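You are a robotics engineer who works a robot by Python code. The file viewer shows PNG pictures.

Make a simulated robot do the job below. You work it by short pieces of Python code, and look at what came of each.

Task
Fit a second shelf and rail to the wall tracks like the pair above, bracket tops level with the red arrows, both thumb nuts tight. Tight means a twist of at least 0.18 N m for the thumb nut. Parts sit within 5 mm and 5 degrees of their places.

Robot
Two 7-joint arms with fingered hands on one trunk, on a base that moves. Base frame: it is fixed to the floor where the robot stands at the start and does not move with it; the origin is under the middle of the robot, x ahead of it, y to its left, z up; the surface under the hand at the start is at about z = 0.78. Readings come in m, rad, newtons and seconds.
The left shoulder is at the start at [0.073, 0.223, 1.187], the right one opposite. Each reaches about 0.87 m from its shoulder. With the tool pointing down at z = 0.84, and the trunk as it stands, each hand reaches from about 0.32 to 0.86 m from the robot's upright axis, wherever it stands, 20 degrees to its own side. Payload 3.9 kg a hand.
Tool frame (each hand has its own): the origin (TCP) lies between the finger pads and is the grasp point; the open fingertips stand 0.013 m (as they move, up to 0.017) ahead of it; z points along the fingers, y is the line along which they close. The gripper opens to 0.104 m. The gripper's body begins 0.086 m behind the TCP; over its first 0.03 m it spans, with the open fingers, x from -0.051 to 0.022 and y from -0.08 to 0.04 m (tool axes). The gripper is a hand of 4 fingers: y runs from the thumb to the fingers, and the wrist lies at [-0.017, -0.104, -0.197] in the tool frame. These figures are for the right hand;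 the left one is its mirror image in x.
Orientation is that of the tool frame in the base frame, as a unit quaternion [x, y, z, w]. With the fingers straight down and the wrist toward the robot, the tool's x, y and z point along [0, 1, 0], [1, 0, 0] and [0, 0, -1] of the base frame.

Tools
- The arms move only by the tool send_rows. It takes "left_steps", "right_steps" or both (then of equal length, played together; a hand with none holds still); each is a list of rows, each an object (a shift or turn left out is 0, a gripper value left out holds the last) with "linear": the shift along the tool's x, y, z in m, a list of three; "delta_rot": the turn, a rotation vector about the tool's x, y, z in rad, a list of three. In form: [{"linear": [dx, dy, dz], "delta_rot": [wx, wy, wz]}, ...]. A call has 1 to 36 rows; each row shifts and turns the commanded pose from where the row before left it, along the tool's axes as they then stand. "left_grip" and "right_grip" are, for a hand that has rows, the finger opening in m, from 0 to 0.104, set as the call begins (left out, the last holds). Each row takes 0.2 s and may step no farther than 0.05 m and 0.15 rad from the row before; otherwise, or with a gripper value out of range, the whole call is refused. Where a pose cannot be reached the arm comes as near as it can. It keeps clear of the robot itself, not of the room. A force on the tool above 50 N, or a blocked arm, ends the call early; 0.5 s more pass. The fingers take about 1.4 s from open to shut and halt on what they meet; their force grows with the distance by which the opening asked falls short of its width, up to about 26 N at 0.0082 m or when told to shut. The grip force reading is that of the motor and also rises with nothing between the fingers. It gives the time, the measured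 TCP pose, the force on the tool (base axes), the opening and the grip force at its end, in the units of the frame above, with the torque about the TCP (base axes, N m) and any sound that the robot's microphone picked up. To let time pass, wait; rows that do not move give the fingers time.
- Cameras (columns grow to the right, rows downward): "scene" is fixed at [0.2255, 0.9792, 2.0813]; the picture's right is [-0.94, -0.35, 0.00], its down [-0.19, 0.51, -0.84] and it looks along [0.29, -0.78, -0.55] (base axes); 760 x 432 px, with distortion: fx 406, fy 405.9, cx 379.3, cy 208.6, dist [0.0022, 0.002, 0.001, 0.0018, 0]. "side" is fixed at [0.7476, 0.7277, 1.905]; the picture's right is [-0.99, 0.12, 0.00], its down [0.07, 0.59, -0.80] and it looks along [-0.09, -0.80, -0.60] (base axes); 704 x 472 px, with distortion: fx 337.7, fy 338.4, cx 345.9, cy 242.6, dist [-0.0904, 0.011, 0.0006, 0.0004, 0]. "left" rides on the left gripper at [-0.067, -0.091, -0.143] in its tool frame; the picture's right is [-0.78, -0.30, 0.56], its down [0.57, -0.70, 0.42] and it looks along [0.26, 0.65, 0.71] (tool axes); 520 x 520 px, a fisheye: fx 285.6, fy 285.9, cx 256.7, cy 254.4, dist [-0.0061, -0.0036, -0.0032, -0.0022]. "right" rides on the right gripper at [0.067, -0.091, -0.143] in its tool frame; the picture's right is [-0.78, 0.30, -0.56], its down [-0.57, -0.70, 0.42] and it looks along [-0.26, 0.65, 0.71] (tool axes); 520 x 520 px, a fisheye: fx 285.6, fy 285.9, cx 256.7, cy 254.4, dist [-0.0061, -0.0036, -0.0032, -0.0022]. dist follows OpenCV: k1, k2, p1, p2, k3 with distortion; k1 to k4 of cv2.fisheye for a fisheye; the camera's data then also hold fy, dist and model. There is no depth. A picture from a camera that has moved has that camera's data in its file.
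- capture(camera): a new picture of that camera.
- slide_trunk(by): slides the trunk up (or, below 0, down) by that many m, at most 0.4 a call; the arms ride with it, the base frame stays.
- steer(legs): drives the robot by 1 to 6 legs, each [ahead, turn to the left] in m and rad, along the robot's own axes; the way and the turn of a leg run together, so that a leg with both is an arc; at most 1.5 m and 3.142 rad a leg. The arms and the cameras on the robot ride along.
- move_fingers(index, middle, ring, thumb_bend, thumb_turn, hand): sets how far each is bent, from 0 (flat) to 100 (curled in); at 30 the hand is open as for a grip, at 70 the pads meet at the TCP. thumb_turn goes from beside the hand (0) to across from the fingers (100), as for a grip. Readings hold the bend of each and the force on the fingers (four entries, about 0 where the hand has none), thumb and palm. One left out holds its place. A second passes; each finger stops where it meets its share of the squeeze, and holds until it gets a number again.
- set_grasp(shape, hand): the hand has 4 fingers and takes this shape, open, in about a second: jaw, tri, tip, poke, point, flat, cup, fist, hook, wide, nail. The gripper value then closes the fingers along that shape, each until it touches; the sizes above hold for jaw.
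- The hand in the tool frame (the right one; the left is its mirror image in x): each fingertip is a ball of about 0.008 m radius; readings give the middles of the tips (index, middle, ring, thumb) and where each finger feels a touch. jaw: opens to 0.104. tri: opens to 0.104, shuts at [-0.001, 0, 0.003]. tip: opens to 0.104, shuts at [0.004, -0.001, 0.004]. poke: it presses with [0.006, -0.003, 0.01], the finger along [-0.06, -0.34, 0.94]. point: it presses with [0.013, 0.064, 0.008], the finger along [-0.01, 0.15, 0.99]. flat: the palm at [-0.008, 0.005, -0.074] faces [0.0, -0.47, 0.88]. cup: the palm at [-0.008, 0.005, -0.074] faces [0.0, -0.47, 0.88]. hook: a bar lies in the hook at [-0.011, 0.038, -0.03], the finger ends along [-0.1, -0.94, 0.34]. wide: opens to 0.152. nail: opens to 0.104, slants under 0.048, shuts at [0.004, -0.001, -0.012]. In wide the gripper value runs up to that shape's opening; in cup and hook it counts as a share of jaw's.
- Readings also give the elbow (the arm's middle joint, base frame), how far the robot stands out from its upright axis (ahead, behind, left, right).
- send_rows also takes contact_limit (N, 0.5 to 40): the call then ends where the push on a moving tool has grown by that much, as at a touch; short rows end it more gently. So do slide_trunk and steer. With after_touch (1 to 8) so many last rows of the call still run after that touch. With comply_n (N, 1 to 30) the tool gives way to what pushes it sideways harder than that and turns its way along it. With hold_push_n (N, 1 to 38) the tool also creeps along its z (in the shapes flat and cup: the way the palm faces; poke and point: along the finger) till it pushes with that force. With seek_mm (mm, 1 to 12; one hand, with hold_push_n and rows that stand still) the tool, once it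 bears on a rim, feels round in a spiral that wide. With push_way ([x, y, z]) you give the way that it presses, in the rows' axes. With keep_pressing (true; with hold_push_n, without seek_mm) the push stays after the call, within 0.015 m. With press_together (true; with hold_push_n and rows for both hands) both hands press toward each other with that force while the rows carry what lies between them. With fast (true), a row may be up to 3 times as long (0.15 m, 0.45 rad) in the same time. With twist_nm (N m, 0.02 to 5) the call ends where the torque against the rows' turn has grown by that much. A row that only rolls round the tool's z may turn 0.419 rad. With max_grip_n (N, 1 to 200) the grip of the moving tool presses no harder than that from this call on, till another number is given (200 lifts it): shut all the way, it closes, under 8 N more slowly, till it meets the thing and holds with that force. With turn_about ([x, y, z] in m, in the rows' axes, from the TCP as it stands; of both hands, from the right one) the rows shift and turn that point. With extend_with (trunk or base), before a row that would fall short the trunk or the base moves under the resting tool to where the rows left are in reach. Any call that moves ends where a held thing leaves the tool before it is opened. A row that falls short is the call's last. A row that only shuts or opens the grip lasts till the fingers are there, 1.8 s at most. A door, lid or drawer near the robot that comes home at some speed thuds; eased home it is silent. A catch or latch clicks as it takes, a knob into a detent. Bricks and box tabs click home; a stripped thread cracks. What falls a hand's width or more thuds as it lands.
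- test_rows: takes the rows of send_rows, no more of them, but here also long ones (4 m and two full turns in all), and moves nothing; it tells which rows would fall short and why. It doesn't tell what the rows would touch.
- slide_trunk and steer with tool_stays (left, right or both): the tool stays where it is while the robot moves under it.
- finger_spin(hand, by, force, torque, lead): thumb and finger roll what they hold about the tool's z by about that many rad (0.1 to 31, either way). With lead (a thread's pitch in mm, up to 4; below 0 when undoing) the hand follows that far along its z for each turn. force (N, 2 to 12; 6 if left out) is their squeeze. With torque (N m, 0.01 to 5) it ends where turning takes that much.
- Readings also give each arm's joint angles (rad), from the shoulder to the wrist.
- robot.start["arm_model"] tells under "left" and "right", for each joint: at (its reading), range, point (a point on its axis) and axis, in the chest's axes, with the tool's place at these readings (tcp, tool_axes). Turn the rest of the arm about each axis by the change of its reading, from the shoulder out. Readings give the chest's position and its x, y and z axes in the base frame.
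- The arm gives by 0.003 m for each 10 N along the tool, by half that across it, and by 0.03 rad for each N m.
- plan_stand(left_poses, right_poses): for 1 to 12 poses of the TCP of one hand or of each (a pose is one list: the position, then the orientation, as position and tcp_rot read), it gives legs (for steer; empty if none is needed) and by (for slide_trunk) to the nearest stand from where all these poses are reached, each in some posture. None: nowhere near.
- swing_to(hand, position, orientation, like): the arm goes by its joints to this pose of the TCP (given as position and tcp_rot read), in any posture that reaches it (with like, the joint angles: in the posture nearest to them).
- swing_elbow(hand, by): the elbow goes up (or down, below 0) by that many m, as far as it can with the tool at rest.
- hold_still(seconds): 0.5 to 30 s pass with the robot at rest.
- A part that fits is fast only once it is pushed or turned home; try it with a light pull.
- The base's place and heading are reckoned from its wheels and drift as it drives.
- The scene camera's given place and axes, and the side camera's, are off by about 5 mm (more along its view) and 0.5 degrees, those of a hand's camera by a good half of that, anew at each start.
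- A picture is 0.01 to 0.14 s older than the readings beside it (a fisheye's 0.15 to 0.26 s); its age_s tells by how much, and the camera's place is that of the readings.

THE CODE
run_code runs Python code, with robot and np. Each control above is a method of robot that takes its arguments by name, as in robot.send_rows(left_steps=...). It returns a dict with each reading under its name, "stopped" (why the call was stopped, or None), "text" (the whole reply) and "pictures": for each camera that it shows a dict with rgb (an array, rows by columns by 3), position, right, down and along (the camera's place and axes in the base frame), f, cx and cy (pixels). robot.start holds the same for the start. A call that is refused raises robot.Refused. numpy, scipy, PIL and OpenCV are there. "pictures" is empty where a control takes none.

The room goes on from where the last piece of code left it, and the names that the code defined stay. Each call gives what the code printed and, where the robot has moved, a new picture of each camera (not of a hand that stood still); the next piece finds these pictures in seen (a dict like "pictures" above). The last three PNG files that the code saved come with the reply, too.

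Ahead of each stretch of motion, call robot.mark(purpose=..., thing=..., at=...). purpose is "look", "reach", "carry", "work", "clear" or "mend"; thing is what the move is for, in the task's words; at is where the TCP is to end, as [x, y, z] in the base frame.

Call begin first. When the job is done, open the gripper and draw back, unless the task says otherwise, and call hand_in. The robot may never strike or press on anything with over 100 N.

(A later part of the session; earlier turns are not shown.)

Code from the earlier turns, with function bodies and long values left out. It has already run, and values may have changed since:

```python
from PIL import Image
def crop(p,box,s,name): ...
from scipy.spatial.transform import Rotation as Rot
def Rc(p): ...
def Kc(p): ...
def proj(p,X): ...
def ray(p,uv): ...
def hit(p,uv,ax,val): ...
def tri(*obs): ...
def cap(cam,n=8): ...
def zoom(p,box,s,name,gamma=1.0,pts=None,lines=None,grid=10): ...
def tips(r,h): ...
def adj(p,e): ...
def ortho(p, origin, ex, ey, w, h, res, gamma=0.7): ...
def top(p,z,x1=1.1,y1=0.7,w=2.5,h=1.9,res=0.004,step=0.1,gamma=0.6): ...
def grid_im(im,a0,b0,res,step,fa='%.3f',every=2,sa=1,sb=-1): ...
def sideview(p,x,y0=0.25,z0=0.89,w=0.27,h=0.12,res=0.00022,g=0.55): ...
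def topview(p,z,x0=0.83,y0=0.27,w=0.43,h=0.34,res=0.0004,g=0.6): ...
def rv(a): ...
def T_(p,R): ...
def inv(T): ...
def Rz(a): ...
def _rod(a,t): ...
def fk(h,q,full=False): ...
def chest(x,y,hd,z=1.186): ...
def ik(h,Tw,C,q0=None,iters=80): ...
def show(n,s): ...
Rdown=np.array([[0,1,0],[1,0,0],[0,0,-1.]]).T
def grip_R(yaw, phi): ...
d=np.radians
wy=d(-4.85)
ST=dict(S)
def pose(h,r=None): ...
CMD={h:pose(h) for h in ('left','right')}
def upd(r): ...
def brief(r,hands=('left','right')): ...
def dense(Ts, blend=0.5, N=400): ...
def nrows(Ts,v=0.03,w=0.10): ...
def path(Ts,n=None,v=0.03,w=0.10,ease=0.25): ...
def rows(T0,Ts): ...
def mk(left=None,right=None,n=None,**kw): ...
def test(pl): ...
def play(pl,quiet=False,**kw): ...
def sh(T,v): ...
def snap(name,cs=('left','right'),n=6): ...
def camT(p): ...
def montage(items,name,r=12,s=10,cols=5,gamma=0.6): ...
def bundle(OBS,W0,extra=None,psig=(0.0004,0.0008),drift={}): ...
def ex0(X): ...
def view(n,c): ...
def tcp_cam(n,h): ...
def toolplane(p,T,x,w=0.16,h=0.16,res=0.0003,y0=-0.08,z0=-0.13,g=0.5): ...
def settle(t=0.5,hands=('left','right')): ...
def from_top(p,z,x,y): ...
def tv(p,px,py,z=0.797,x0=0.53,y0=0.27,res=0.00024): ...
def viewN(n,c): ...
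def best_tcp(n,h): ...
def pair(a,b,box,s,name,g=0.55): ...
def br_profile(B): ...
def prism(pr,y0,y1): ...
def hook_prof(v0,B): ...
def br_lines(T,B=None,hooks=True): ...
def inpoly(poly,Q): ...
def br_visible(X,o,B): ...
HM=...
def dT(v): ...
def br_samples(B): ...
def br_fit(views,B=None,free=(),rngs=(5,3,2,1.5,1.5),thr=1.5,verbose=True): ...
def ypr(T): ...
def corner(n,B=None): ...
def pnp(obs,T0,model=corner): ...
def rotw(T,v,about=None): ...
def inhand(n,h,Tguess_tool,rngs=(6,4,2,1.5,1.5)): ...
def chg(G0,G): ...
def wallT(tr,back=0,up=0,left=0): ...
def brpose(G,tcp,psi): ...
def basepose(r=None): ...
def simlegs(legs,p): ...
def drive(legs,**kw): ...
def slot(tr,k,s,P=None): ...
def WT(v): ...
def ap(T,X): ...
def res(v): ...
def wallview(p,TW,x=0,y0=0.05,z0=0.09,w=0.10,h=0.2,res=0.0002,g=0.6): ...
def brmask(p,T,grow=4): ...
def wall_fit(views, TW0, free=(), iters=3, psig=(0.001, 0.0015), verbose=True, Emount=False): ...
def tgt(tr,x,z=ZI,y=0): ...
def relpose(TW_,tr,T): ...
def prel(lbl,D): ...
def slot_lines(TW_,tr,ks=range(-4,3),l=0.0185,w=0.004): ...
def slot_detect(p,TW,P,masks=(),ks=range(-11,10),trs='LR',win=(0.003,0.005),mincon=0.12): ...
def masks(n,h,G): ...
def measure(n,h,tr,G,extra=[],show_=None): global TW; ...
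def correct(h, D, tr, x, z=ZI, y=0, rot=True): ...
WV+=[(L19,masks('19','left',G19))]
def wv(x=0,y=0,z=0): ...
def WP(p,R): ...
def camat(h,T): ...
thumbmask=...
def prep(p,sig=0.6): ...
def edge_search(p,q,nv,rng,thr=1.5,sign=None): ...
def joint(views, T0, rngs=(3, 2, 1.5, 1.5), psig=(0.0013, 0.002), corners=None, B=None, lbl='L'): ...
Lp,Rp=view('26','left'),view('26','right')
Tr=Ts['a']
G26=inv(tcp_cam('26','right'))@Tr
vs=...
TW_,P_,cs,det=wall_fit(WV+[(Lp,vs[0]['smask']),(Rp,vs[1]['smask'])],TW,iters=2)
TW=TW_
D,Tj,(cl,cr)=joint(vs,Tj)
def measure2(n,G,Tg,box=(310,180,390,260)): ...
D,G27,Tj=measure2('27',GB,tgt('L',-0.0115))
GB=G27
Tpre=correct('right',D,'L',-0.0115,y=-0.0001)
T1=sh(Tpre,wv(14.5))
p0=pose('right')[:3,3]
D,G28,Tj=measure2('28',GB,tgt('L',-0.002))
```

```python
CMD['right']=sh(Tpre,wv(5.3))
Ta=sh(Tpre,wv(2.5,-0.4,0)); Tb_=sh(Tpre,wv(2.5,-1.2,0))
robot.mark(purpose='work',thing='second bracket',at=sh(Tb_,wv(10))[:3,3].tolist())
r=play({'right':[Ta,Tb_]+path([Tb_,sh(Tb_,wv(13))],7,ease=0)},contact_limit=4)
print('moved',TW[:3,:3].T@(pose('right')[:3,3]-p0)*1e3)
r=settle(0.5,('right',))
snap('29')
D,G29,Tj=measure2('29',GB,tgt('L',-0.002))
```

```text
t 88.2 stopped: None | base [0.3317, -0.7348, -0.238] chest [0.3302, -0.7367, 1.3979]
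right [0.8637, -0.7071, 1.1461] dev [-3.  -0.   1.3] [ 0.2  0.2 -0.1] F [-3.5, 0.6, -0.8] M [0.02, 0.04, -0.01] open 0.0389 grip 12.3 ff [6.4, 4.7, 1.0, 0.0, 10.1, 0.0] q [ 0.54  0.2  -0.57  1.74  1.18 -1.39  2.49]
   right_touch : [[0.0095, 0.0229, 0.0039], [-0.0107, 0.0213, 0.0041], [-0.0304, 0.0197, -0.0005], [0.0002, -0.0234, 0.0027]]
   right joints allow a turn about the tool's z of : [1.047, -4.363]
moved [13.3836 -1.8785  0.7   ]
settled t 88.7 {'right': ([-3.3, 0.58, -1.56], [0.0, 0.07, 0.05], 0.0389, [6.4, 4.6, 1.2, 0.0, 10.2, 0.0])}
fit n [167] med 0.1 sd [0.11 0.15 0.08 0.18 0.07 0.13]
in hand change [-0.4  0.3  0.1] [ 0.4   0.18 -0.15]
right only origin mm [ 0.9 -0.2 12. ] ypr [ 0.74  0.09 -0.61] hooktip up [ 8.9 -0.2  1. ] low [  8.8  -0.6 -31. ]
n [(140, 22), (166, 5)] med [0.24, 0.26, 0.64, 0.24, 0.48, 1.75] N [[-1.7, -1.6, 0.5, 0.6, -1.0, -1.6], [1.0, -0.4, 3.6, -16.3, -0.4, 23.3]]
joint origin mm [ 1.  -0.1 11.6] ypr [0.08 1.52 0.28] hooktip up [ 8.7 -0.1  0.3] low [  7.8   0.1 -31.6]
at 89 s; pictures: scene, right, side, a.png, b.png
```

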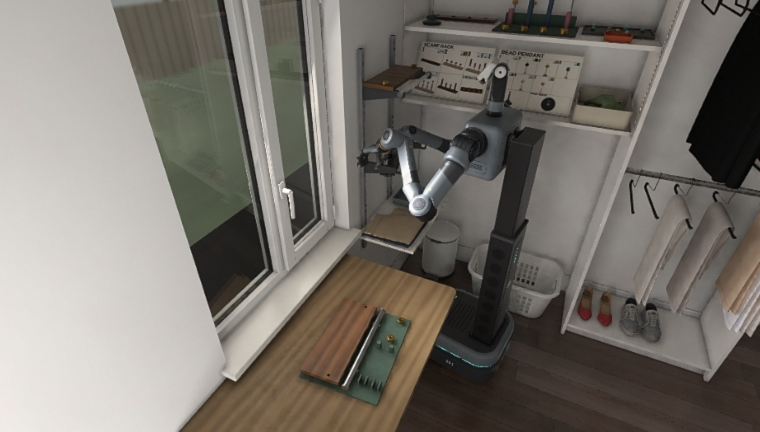

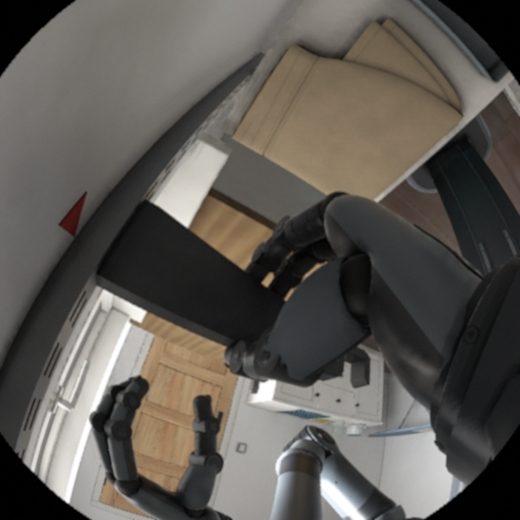

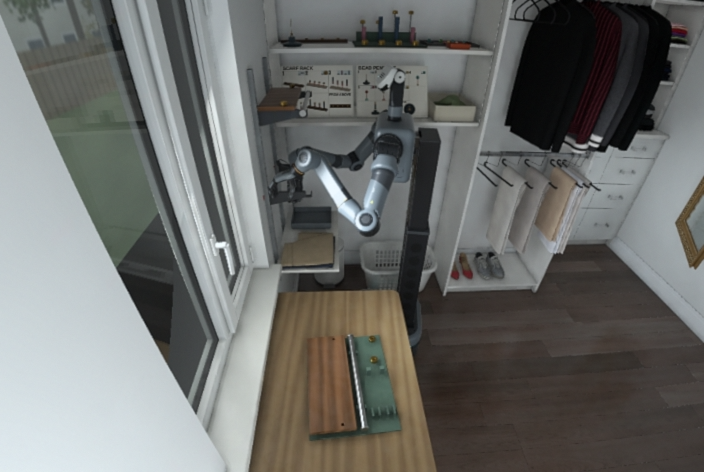

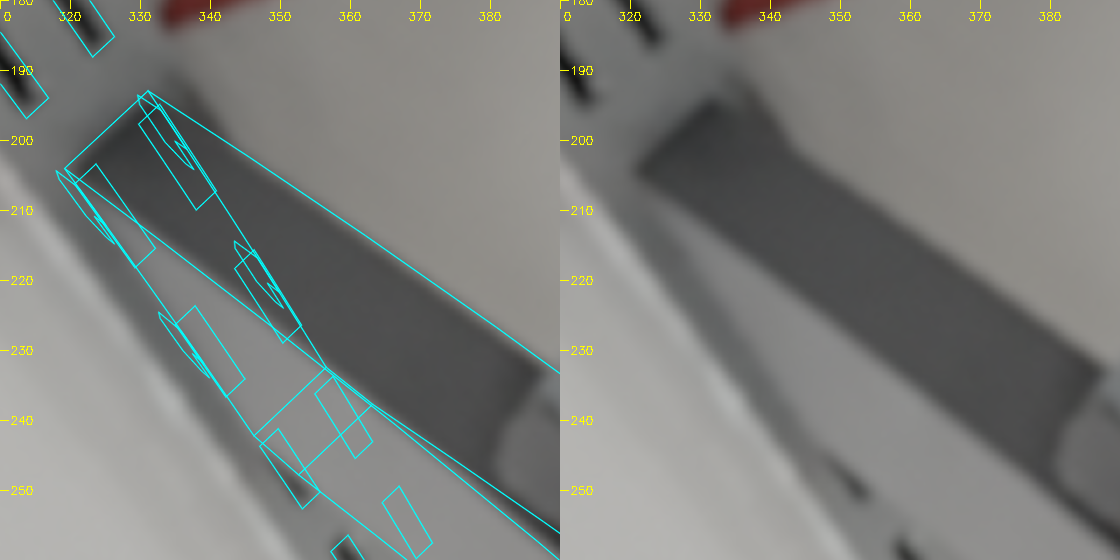

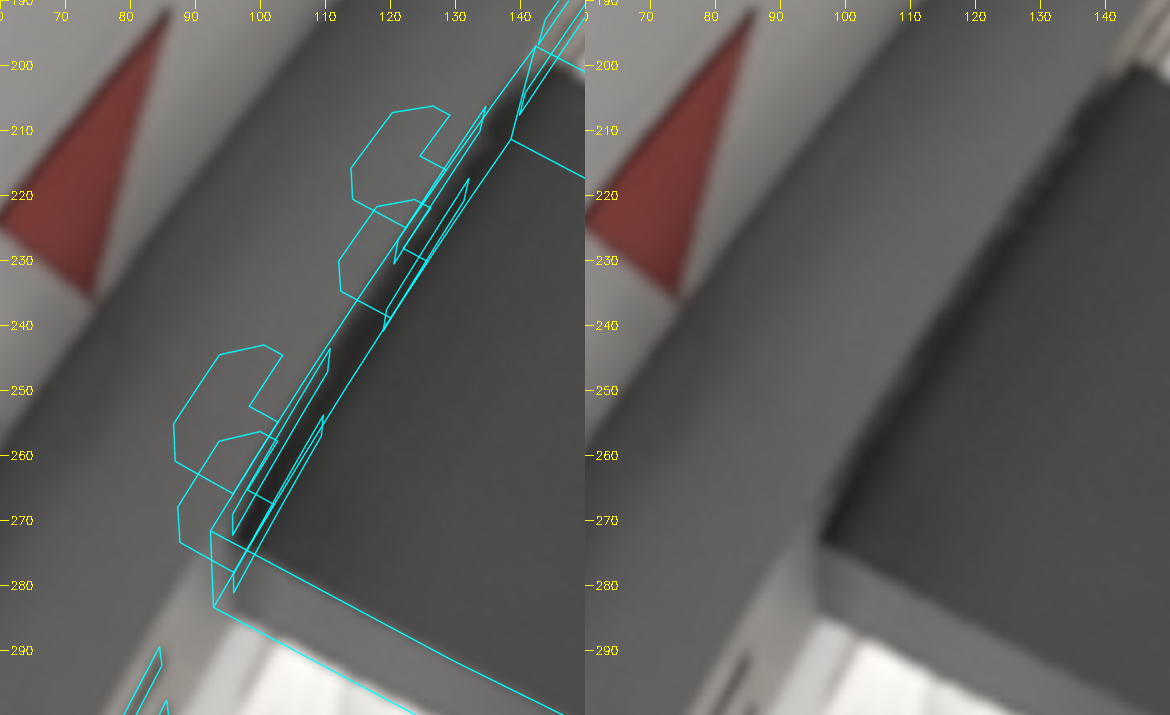

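```python
Tin=CMD['right'].copy(); z_in=pose('right')[2,3]
T1=sh(Tin,wv(0,0,-16))
robot.mark(purpose='work',thing='second bracket',at=T1[:3,3].tolist())
r=play({'right':path([Tin,T1],8,ease=0)+[T1]*2},contact_limit=10)
print('dz',(pose('right')[2,3]-z_in)*1e3)
snap('30')
D,G30,Tj=measure2('30',G29,tgt('L',-0.0,0.002))
```

```text
t 90.8 stopped: None | base [0.3317, -0.7348, -0.238] chest [0.3294, -0.7353, 1.3967]
right [0.864, -0.7053, 1.1328] dev [-2.7  1.8  4. ] [ 0.6 -0.  -0.5] F [-3.5, -0.2, 7.9] M [0.08, 0.05, 0.01] open 0.0395 grip 11.9 ff [4.3, 2.8, 0.3, 0.0, 14.3, 0.1] q [ 0.54  0.22 -0.6   1.72  1.19 -1.34  2.47]
   left_mean force : [0.02, 0.08, 0.33]
   right_mean force : [-3.59, -0.19, 7.85]
   right_touch : [[0.0104, 0.0212, 0.0039], [-0.0089, 0.0184, 0.0034], [-0.0306, 0.0161, -0.0002], [-0.0006, -0.026, 0.0035]]
   right joints allow a turn about the tool's z of : [1.571, -3.491]
dz -13.199999999999878
fit n [179] med 0.15 sd [0.1  0.16 0.08 0.2  0.07 0.14]
in hand change [ 0.8 -1.4  2.9] [-0.12  0.32 -0.67]
right only origin mm [ 2.1 -1.1  2.8] ypr [ 0.59  0.01 -1.  ] hooktip up [10.1 -1.2 -8.2] low [ 10.1  -1.7 -40.2]
n [(159, 20), (172, 2)] med [0.55, 0.29, 1.18, 0.3, 0.38, 2.46] N [[-1.7, -0.3, -1.4, 1.0, -7.5, -3.3], [0.6, -3.3, 3.1, 0.4, -22.6, -26.5]]
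joint origin mm [4.2 0.  2.9] ypr [ 0.48 -1.77  0.13] hooktip up [12.5  0.1 -7.8] low [ 13.5   0.2 -39.8]
at 91 s; pictures: scene, right, side, a.png, b.png
```

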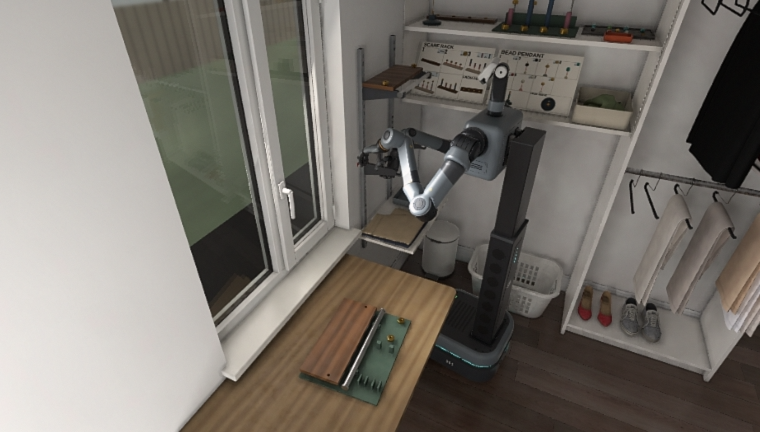

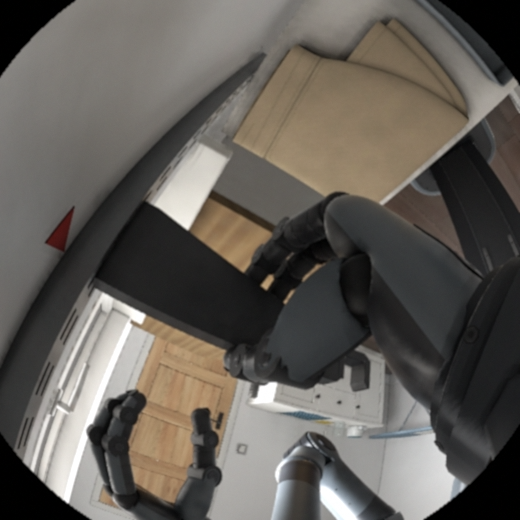

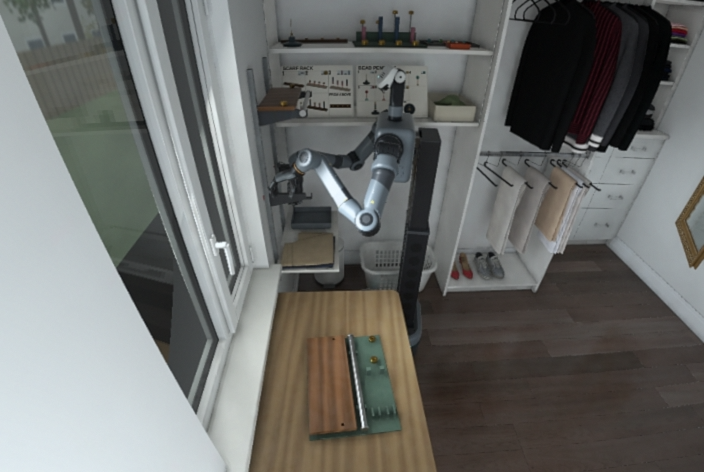

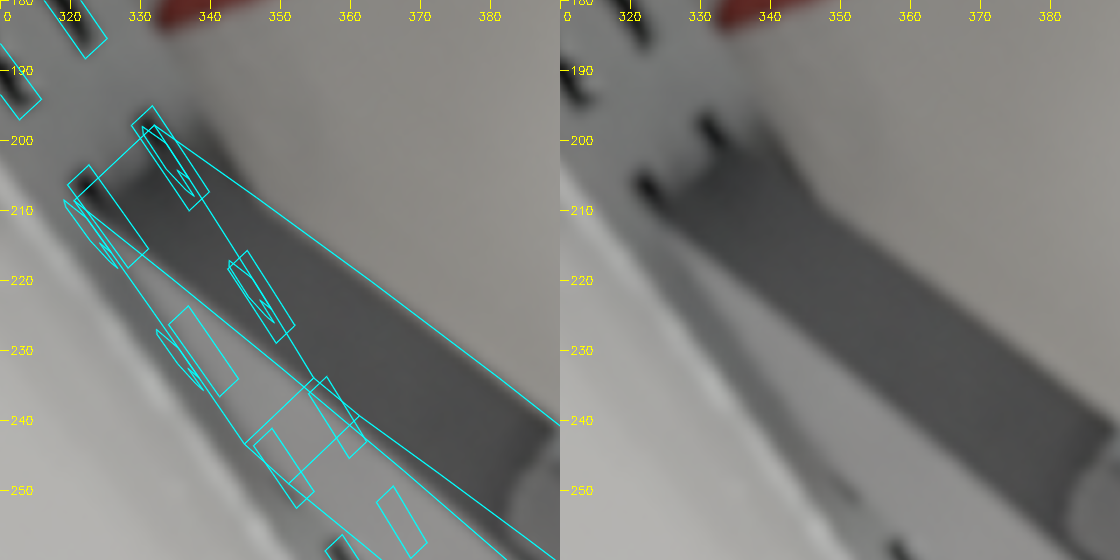

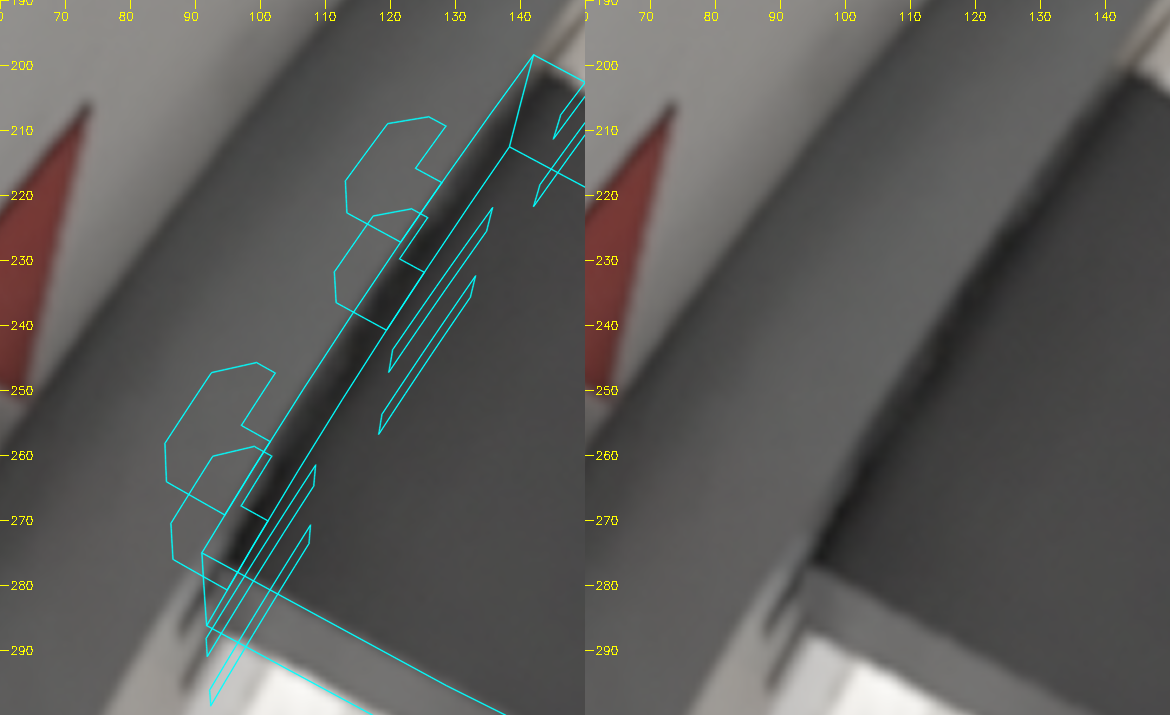

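```python
Tc=CMD['right'].copy(); p0=pose('right')[:3,3]
Tq=sh(Tc,wv(-9,0,5))
robot.mark(purpose='work',thing='second bracket',at=Tq[:3,3].tolist())
r=play({'right':path([Tc,Tq],4,ease=0)+[Tq]*2}); print('pull',TW[:3,:3].T@(pose('right')[:3,3]-p0)*1e3)
snap('31',('left','right','scene','side'))
zoom(view('31','left'),(310,180,390,260),7,'a.png',0.6)
zoom(view('31','right'),(150,100,340,260),5,'b.png',0.5,grid=20)
Image.fromarray(np.hstack([zoom(view('31','scene'),(380,260,520,400),5,None,0.45,grid=20),zoom(view('31','left'),(260,380,400,520),5,None,0.5,grid=20)])).save('c.png')
```

```text
t 92.5 stopped: None | base [0.3318, -0.7348, -0.238] chest [0.3322, -0.7343, 1.3971]
right [0.8602, -0.7071, 1.1352] dev [ 2.5 -0.7  1.4] [ 0.5  0.6 -0.2] F [5.3, -0.8, 1.4] M [-0.01, 0.0, -0.02] open 0.0389 grip 11.9 ff [4.2, 2.5, 1.7, 0.0, 10.9, 0.1] q [ 0.52  0.23 -0.6   1.76  1.18 -1.34  2.49]
   left_mean force : [0.02, -0.09, 0.33]
   right_mean force : [5.25, 0.1, 2.38]
   right_touch : [[0.0098, 0.021, 0.0039], [-0.0098, 0.0194, 0.0025], [-0.0314, 0.0159, 0.0004], [0.0007, -0.0249, 0.0034]]
   right joints allow a turn about the tool's z of : [1.047, -4.363]
pull [-3.6507 -2.0863  2.4   ]
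at 92 s; pictures: scene, right, side, a.png, b.png, c.png
```

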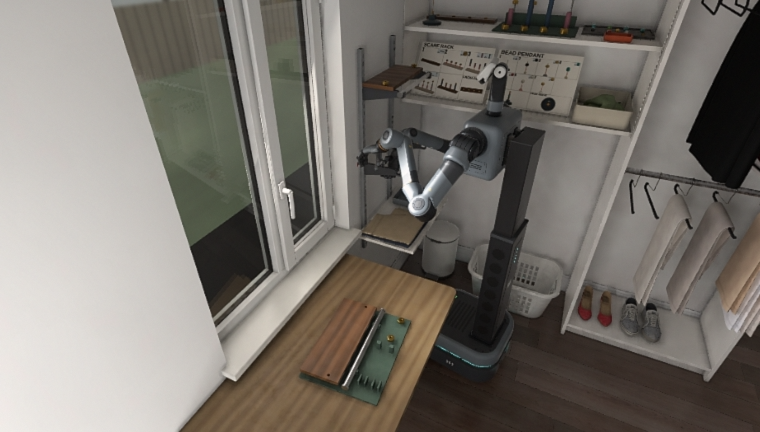

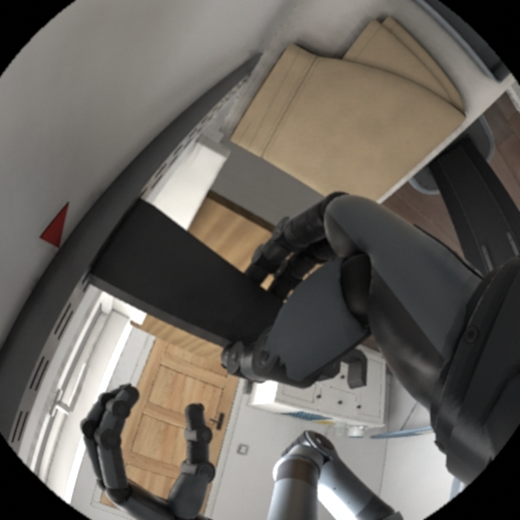

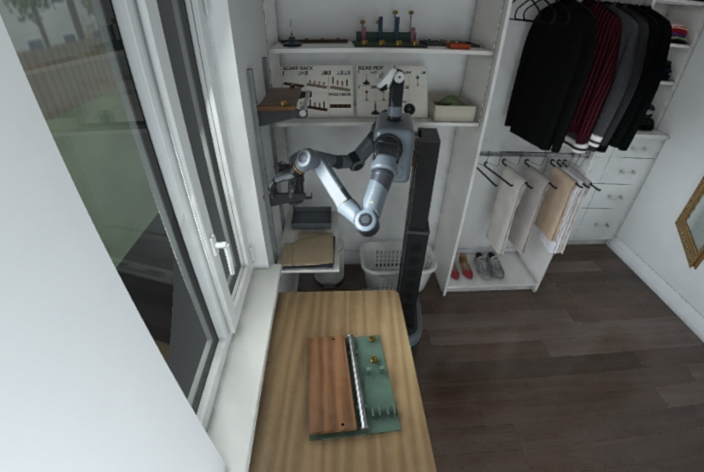

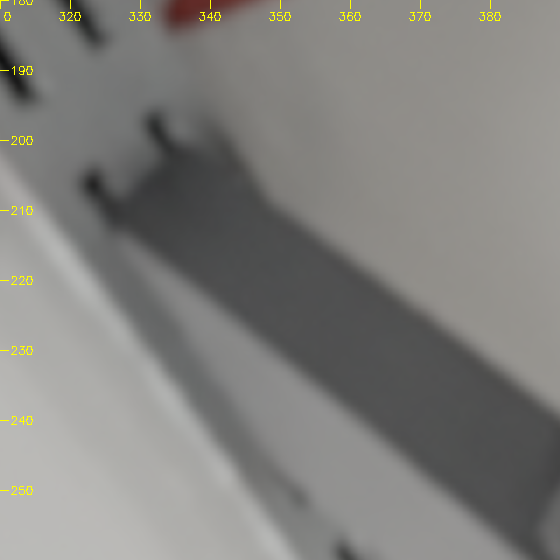

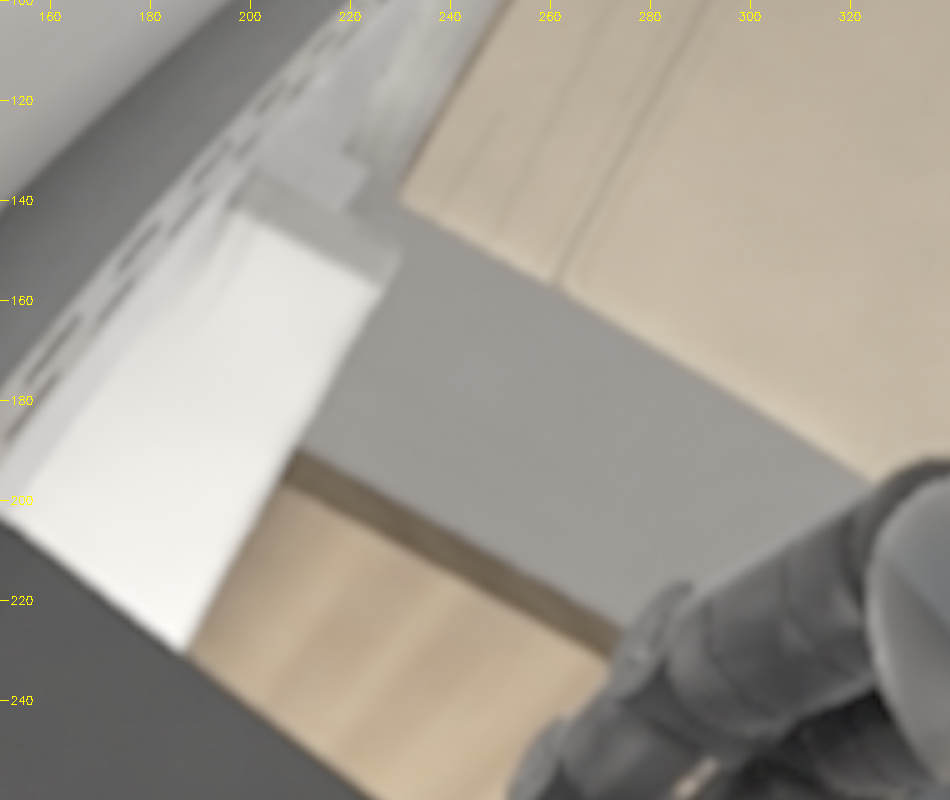

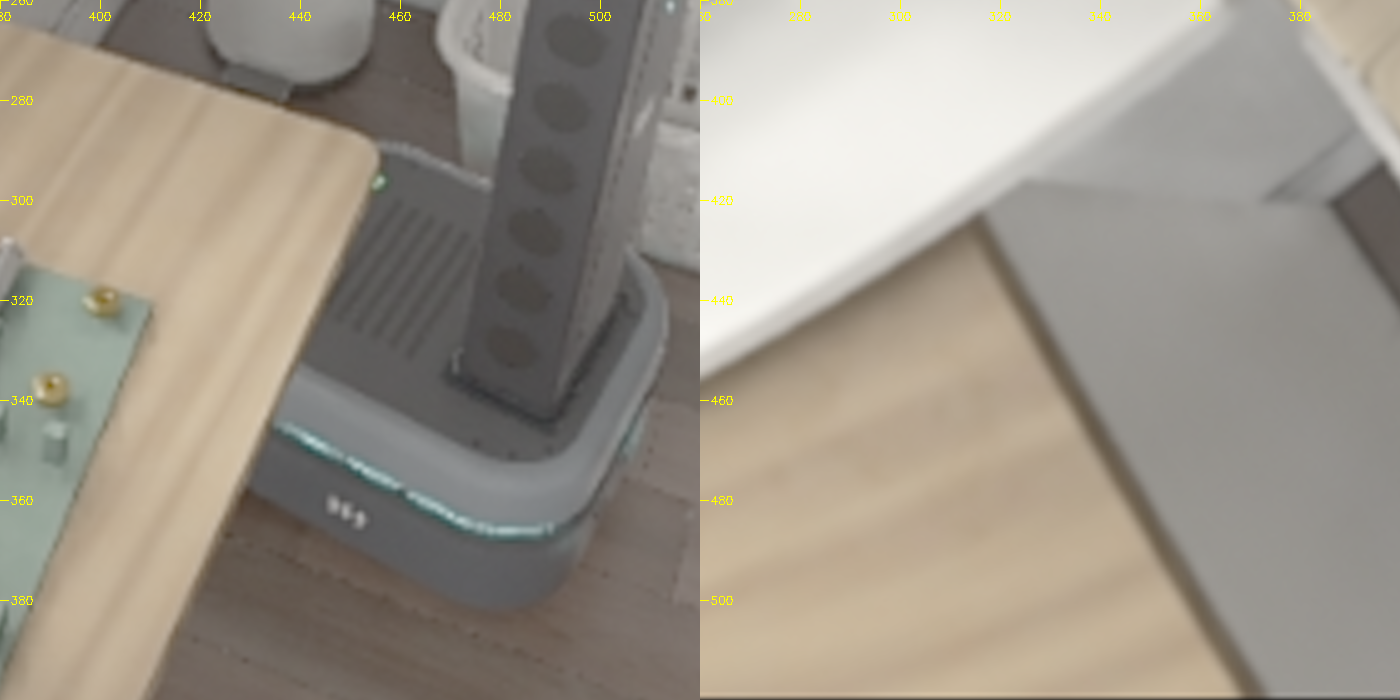

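```python
Rk=grip_R(d(-0.3),0)
def mg(h,T,C): s=ik(h,T,C,iters=45); return round(s['margin']-20*s['err'],2)
print('table')
for st in [(0.14,-0.13,8,1.397),(0.14,-0.13,8,1.33),(0.14,-0.13,8,1.25),(0.14,-0.05,0,1.397),(0.14,-0.05,0,1.33),(0.10,-0.10,8,1.30),(0.12,-0.15,20,1.33),(0.14,-0.10,10,1.30)]:
    C=chest(st[0],st[1],d(st[2]),st[3])
    print(st,'shelf L',mg('left',T_([0.726,0.054,0.797],Rk),C),'rail R',mg('right',T_([0.6245,0.054,0.811],Rk),C),'nuts',mg('left',T_([0.55,-0.016,0.80],Rk),C),mg('right',T_([0.539,-0.113,0.80],Rk),C))
print('wall (odometry frame)')
out=[]
for x in (0.17,0.22,0.28):
  for y in (-0.74,-0.80):
    for hd in (-5,-15):
      for z in (1.33,1.397,1.47):
        C=chest(x,y,d(hd),z)
        m=[mg('left',WP([-0.079,-0.17,zz],Rdown),C) for zz in (0.0,0.04)]+[mg('right',WP([-0.184,-0.17,0.02],Rdown),C),mg('left',WP([-0.109,0,0.04],Rdown),C),mg('right',WP([-0.109,-0.34,0.04],Rdown),C),mg('left',WP([-0.25,0.15,0.0],Rdown),C)]
        out.append((min(m[:5]),x,y,hd,z,m))
for o in sorted(out,key=lambda o:-o[0])[:14]: print(o)
```

```text
table
(0.14, -0.13, 8, 1.397) shelf L 0.55 rail R 0.24 nuts 0.63 0.58
(0.14, -0.13, 8, 1.33) shelf L 0.64 rail R 0.34 nuts 0.7 0.63
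(0.14, -0.13, 8, 1.25) shelf L 0.71 rail R 0.39 nuts 0.51 0.57
(0.14, -0.05, 0, 1.397) shelf L 0.56 rail R 0.34 nuts 0.6 0.63
(0.14, -0.05, 0, 1.33) shelf L 0.63 rail R 0.41 nuts 0.65 0.7
(0.1, -0.1, 8, 1.3) shelf L 0.6 rail R 0.42 nuts 0.66 0.66
(0.12, -0.15, 20, 1.33) shelf L 0.49 rail R 0.43 nuts 0.63 0.65
(0.14, -0.1, 10, 1.3) shelf L 0.62 rail R 0.44 nuts 0.67 0.64
wall (odometry frame)
(0.53, 0.17, -0.8, -15, 1.47, [0.63, 0.55, 0.56, 0.53, 0.69, 0.29])
(0.51, 0.17, -0.74, -15, 1.47, [0.61, 0.58, 0.57, 0.51, 0.72, 0.27])
(0.47, 0.17, -0.8, -5, 1.47, [0.57, 0.59, 0.47, 0.59, 0.61, 0.39])
(0.46, 0.17, -0.74, -5, 1.47, [0.46, 0.49, 0.5, 0.58, 0.64, 0.38])
(0.44, 0.22, -0.8, -15, 1.47, [0.53, 0.44, 0.46, 0.47, 0.6, 0.13])
(0.43, 0.22, -0.74, -15, 1.47, [0.55, 0.46, 0.48, 0.43, 0.64, 0.12])
(0.42, 0.22, -0.74, -5, 1.47, [0.51, 0.54, 0.42, 0.49, 0.59, 0.22])
(0.41, 0.17, -0.8, -15, 1.397, [0.48, 0.41, 0.43, 0.41, 0.56, 0.19])
(0.39, 0.22, -0.8, -5, 1.47, [0.6, 0.53, 0.39, 0.51, 0.54, 0.23])
(0.38, 0.17, -0.74, -15, 1.397, [0.51, 0.44, 0.44, 0.38, 0.59, 0.16])
(0.35, 0.17, -0.74, -5, 1.397, [0.51, 0.53, 0.35, 0.45, 0.52, 0.28])
(0.34, 0.28, -0.74, -5, 1.47, [0.51, 0.43, 0.34, 0.39, 0.45, 0.05])
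(0.34, 0.28, -0.74, -15, 1.47, [0.43, 0.34, 0.39, 0.35, 0.57, -0.47])
(0.33, 0.17, -0.8, -5, 1.397, [0.59, 0.52, 0.33, 0.46, 0.49, 0.29])
at 92 s; pictures: none, as the robot has not moved
```

```python
Tn=sh(CMD['right'],wv(4,0,1.5))
outR=sh(Tn,wv(-5,-70,0))
homeR=WP([-0.125,-0.19,0.065],Rz(d(-4))@Rdown@rv([d(-8),0,0]))
homeL=sh(CMD['left'],wv(0,10,20))
Cn=T_(ST['chest position'],np.array(ST['chest axes']).T); show('homeR',ik('right',homeR,Cn))
robot.mark(purpose='clear',thing='second bracket',at=homeR[:3,3].tolist())
r=play({'right':[Tn]*3},right_grip=0.07)
pl={'right':path([Tn,outR,homeR],26),'left':path([CMD['left'],homeL],26)}
t=test(pl)
for i in range(0,26,3):
    b=inv(TW)@pl['right'][i]; print(i,b[:3,3].round(3),'wr',ap(b,[-.017,-.104,-.197]).round(3),'cam',ap(b,[.067,-.091,-.143]).round(3),'idx',ap(b,[.01,.05,.01]).round(3),'th',ap(b,[0,-.045,.01]).round(3))
if 'every row is in reach' in t['text'] and r['right_opening']>0.055:
    r=play(pl); r=settle(0.5); L32,R32,sc32,sd32=snap('32',('left','right','scene','side'))
```

```text
homeR err 0.0 m 0.21 q [ 0.59  0.44 -0.73  2.25  0.16 -1.8   0.94] el [ 0.51 -1.1   1.19] wr [ 0.69 -0.89  1.4 ]
t 93.6 stopped: None | base [0.3317, -0.7348, -0.238] chest [0.3307, -0.7357, 1.3963]
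right [0.8606, -0.7062, 1.135] dev [-1.1  0.5 -0.3] [ 0.3 -0.  -0.2] F [-0.3, 0.4, -0.1] M [0.02, -0.02, -0.02] open 0.0642 grip 0.1 ff [0.0, 0.1, 0.1, 0.1, 0.0, 0.0] q [ 0.53  0.22 -0.6   1.74  1.18 -1.35  2.49]
   left_mean force : [-0.33, -0.17, -0.06]
   right_mean force : [0.13, 0.23, 0.21]
   right joints allow a turn about the tool's z of : [1.047, -3.84]
test: 26 rows every row is in reach
left fingertips at the last pose, as now bent (base frame): [[0.916, -0.617, 1.223], [0.92, -0.596, 1.223], [0.926, -0.576, 1.227], [0.859, -0.592, 1.216]]
right fingertips at the last pose, as now bent (base frame): [[0.862, -0.883, 1.225], [0.859, -0.904, 1.226], [0.854, -0.926, 1.228], [0.78, -0.881, 1.215]]
0 [-0.099 -0.009 -0.022] wr [-0.123 -0.202  0.088] cam [-0.037 -0.156  0.065] idx [-0.094 -0.001 -0.073] th [-0.094  0.001  0.022]
3 [-0.102 -0.053 -0.022] wr [-0.127 -0.245  0.088] cam [-0.04  -0.2    0.066] idx [-0.097 -0.044 -0.073] th [-0.097 -0.042  0.022]
6 [-0.106 -0.09  -0.012] wr [-0.122 -0.266  0.125] cam [-0.04  -0.211  0.107] idx [-0.094 -0.088 -0.062] th [-0.11  -0.072  0.03 ]
9 [-0.11  -0.109  0.003] wr [-0.125 -0.252  0.173] cam [-0.051 -0.185  0.158] idx [-0.087 -0.115 -0.043] th [-0.126 -0.084  0.038]
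12 [-0.114 -0.128  0.017] wr [-0.141 -0.234  0.212] cam [-0.079 -0.156  0.194] idx [-0.08  -0.138 -0.021] th [-0.141 -0.101  0.042]
15 [-0.117 -0.147  0.032] wr [-0.169 -0.215  0.238] cam [-0.12  -0.13   0.213] idx [-0.074 -0.156  0.004] th [-0.154 -0.123  0.044]
18 [-0.121 -0.166  0.047] wr [-0.206 -0.201  0.25 ] cam [-0.168 -0.114  0.215] idx [-0.071 -0.17   0.03 ] th [-0.163 -0.149  0.045]
21 [-0.124 -0.182  0.059] wr [-0.24  -0.197  0.249] cam [-0.211 -0.112  0.203] idx [-0.072 -0.18   0.052] th [-0.167 -0.174  0.047]
24 [-0.125 -0.19   0.065] wr [-0.255 -0.198  0.246] cam [-0.229 -0.115  0.195] idx [-0.073 -0.183  0.061] th [-0.168 -0.186  0.049]
t 98.6 stopped: stopped in row 19 (right hand): the arm was blocked (forearm on something outside); the commanded pose is now the measured one | base [0.3318, -0.7348, -0.238] chest [0.3312, -0.7354, 1.3958]
right [0.8289, -0.851, 1.1936] dev [  7.1  36.6 -29. ] [23.6 18.6 24. ] F [-0.3, -0.3, -0.2] M [0.01, 0.04, 0.02] open 0.0697 grip 0.0 ff [0.0, 0.1, 0.0, 0.1, 0.0, 0.1] q [ 0.84  0.64 -0.8   2.12  0.84 -1.72  1.68]
left [0.8874, -0.6018, 1.2166] dev [-0.5 -4.  -6.1] [0.2 0.1 0.2] F [0.8, 0.2, 0.4] M [0.0, -0.05, 0.01] open 0.0436 grip 0.1 ff [0.1, 0.0, 0.0, 0.1, 0.0, 0.0] q [ 0.12  0.85 -0.11  2.43  0.53 -1.52  0.68]
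   left joints allow a turn about the tool's z of : [4.014, -0.698]
   right joints allow a turn about the tool's z of : [2.094, -4.363]
   the right forearm leant on something, up to 48 N : 
   hardest press of base, trunk or arm so far : 42 N
   stops so far : 1
   stopped in row 19 (right hand) : the arm was blocked (forearm on something outside); the commanded pose is now the measured one
settled t 99.1 {'left': ([0.38, -0.02, -0.16], [0.02, -0.01, -0.01], 0.0436, [0.0, 0.0, 0.0, 0.1, 0.0, 0.1]), 'right': ([0.33, -0.06, -0.14], [0.01, -0.02, -0.01], 0.0697, [0.1, 0.1, 0.0, 0.1, 0.0, 0.0])}
at 99 s; hardest press of base, trunk or arm so far: 42 N; pictures: scene, right, left, side
```

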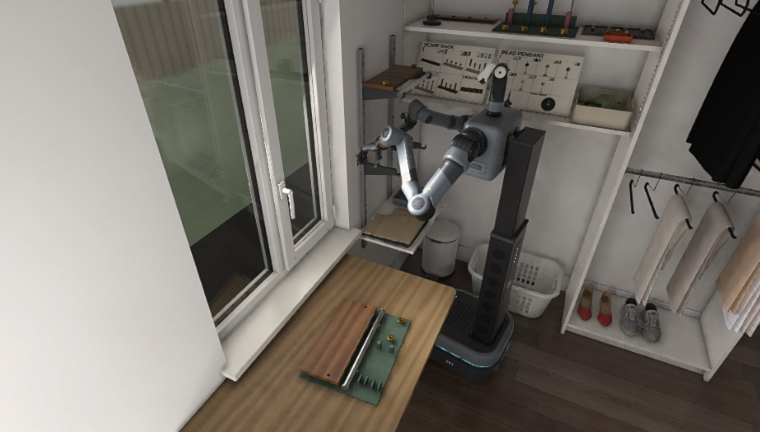

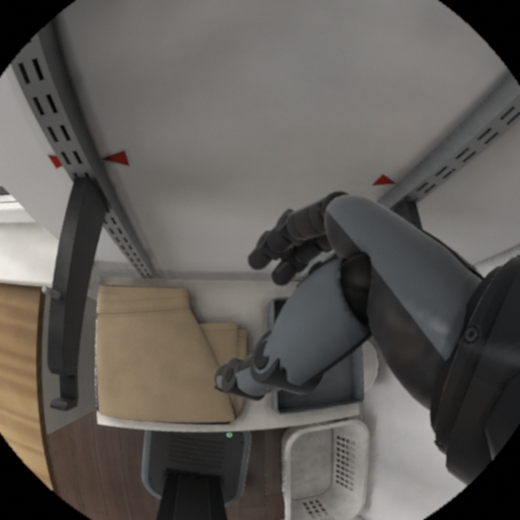

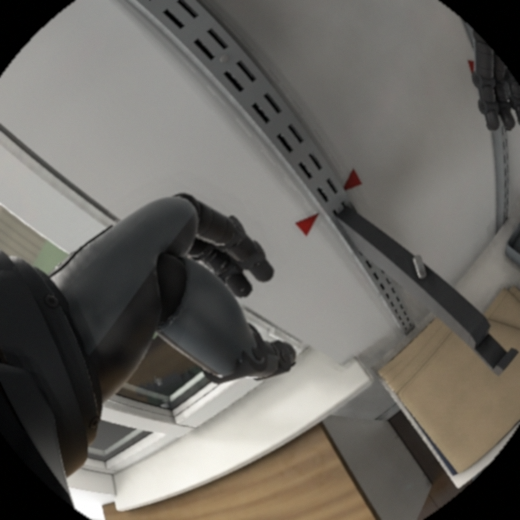

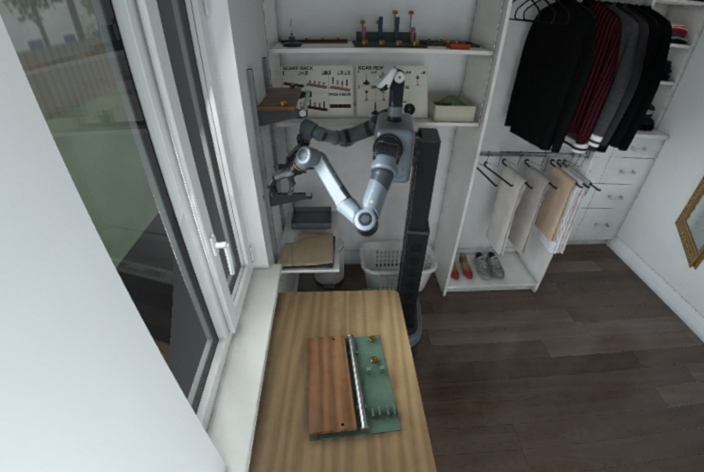

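```python
print(ST['right_elbow'],ST['left_elbow'],ST['stands out'])
Cn=T_(ST['chest position'],np.array(ST['chest axes']).T)
T,Pj,Aj=fk('right',ST['right_joint angles'],True); Pw=ap(Cn,Pj); print(Pw); print('wall frame',ap(inv(TW),Pw).round(3))
TWg=T_([0.9385,-0.717,1.158],Rz(wy)); G2O=TW@inv(TWg)
sc,sd=view('0','scene'),view('0','side')
a=tri((sc,(403.5,98)),(sd,(275,122.5)))[0]; b=tri((sc,(629,131)),(sd,(476,122)))[0]
print('closet shelf edge, wall frame',ap(inv(TWg),[a,b]))
def diffim(a,b,box,s,g=0.6):
    A=zoom(a,box,s,None,g,grid=20); B=zoom(b,box,s,None,g,grid=20); C=A.copy(); C[...,0]=A.mean(2); C[...,1]=B.mean(2); C[...,2]=B.mean(2); return np.vstack([B,C])
Image.fromarray(diffim(sc,sc32,(345,0,665,160),3.7)).save('a.png')
Image.fromarray(diffim(sd,sd32,(240,0,500,170),3.5)).save('b.png')
Pg=ap(inv(G2O),Pw)
Image.fromarray(np.hstack([zoom(sc32,(380,70,520,180),4.5,None,0.5,pts=Pg),zoom(sd32,(280,90,420,200),4.5,None,0.5,pts=Pg)])).save('c.png')
```

```text
[0.5517, -1.1426, 1.2629] [0.5602, -0.3424, 1.2099] [0.585, 0.239, 0.516, 0.418]
[[ 0.3619 -0.9005  1.3963]
 [ 0.361  -0.9698  1.4029]
 [ 0.4099 -1.0268  1.3597]
 [ 0.5479 -1.143   1.2631]
 [ 0.6174 -1.0595  1.2946]
 [ 0.7573 -0.8975  1.4024]
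 [ 0.7789 -0.8944  1.352 ]]
wall frame [[-0.583 -0.238  0.239]
 [-0.578 -0.307  0.245]
 [-0.525 -0.36   0.202]
 [-0.378 -0.466  0.105]
 [-0.316 -0.377  0.137]
 [-0.188 -0.205  0.245]
 [-0.167 -0.2    0.194]]
closet shelf edge, wall frame [[ 0.0325 -0.5687  0.1585]
 [-1.1415 -0.5193  0.1782]]
at 99 s; hardest press of base, trunk or arm so far: 42 N; pictures: a.png, b.png, c.png
```

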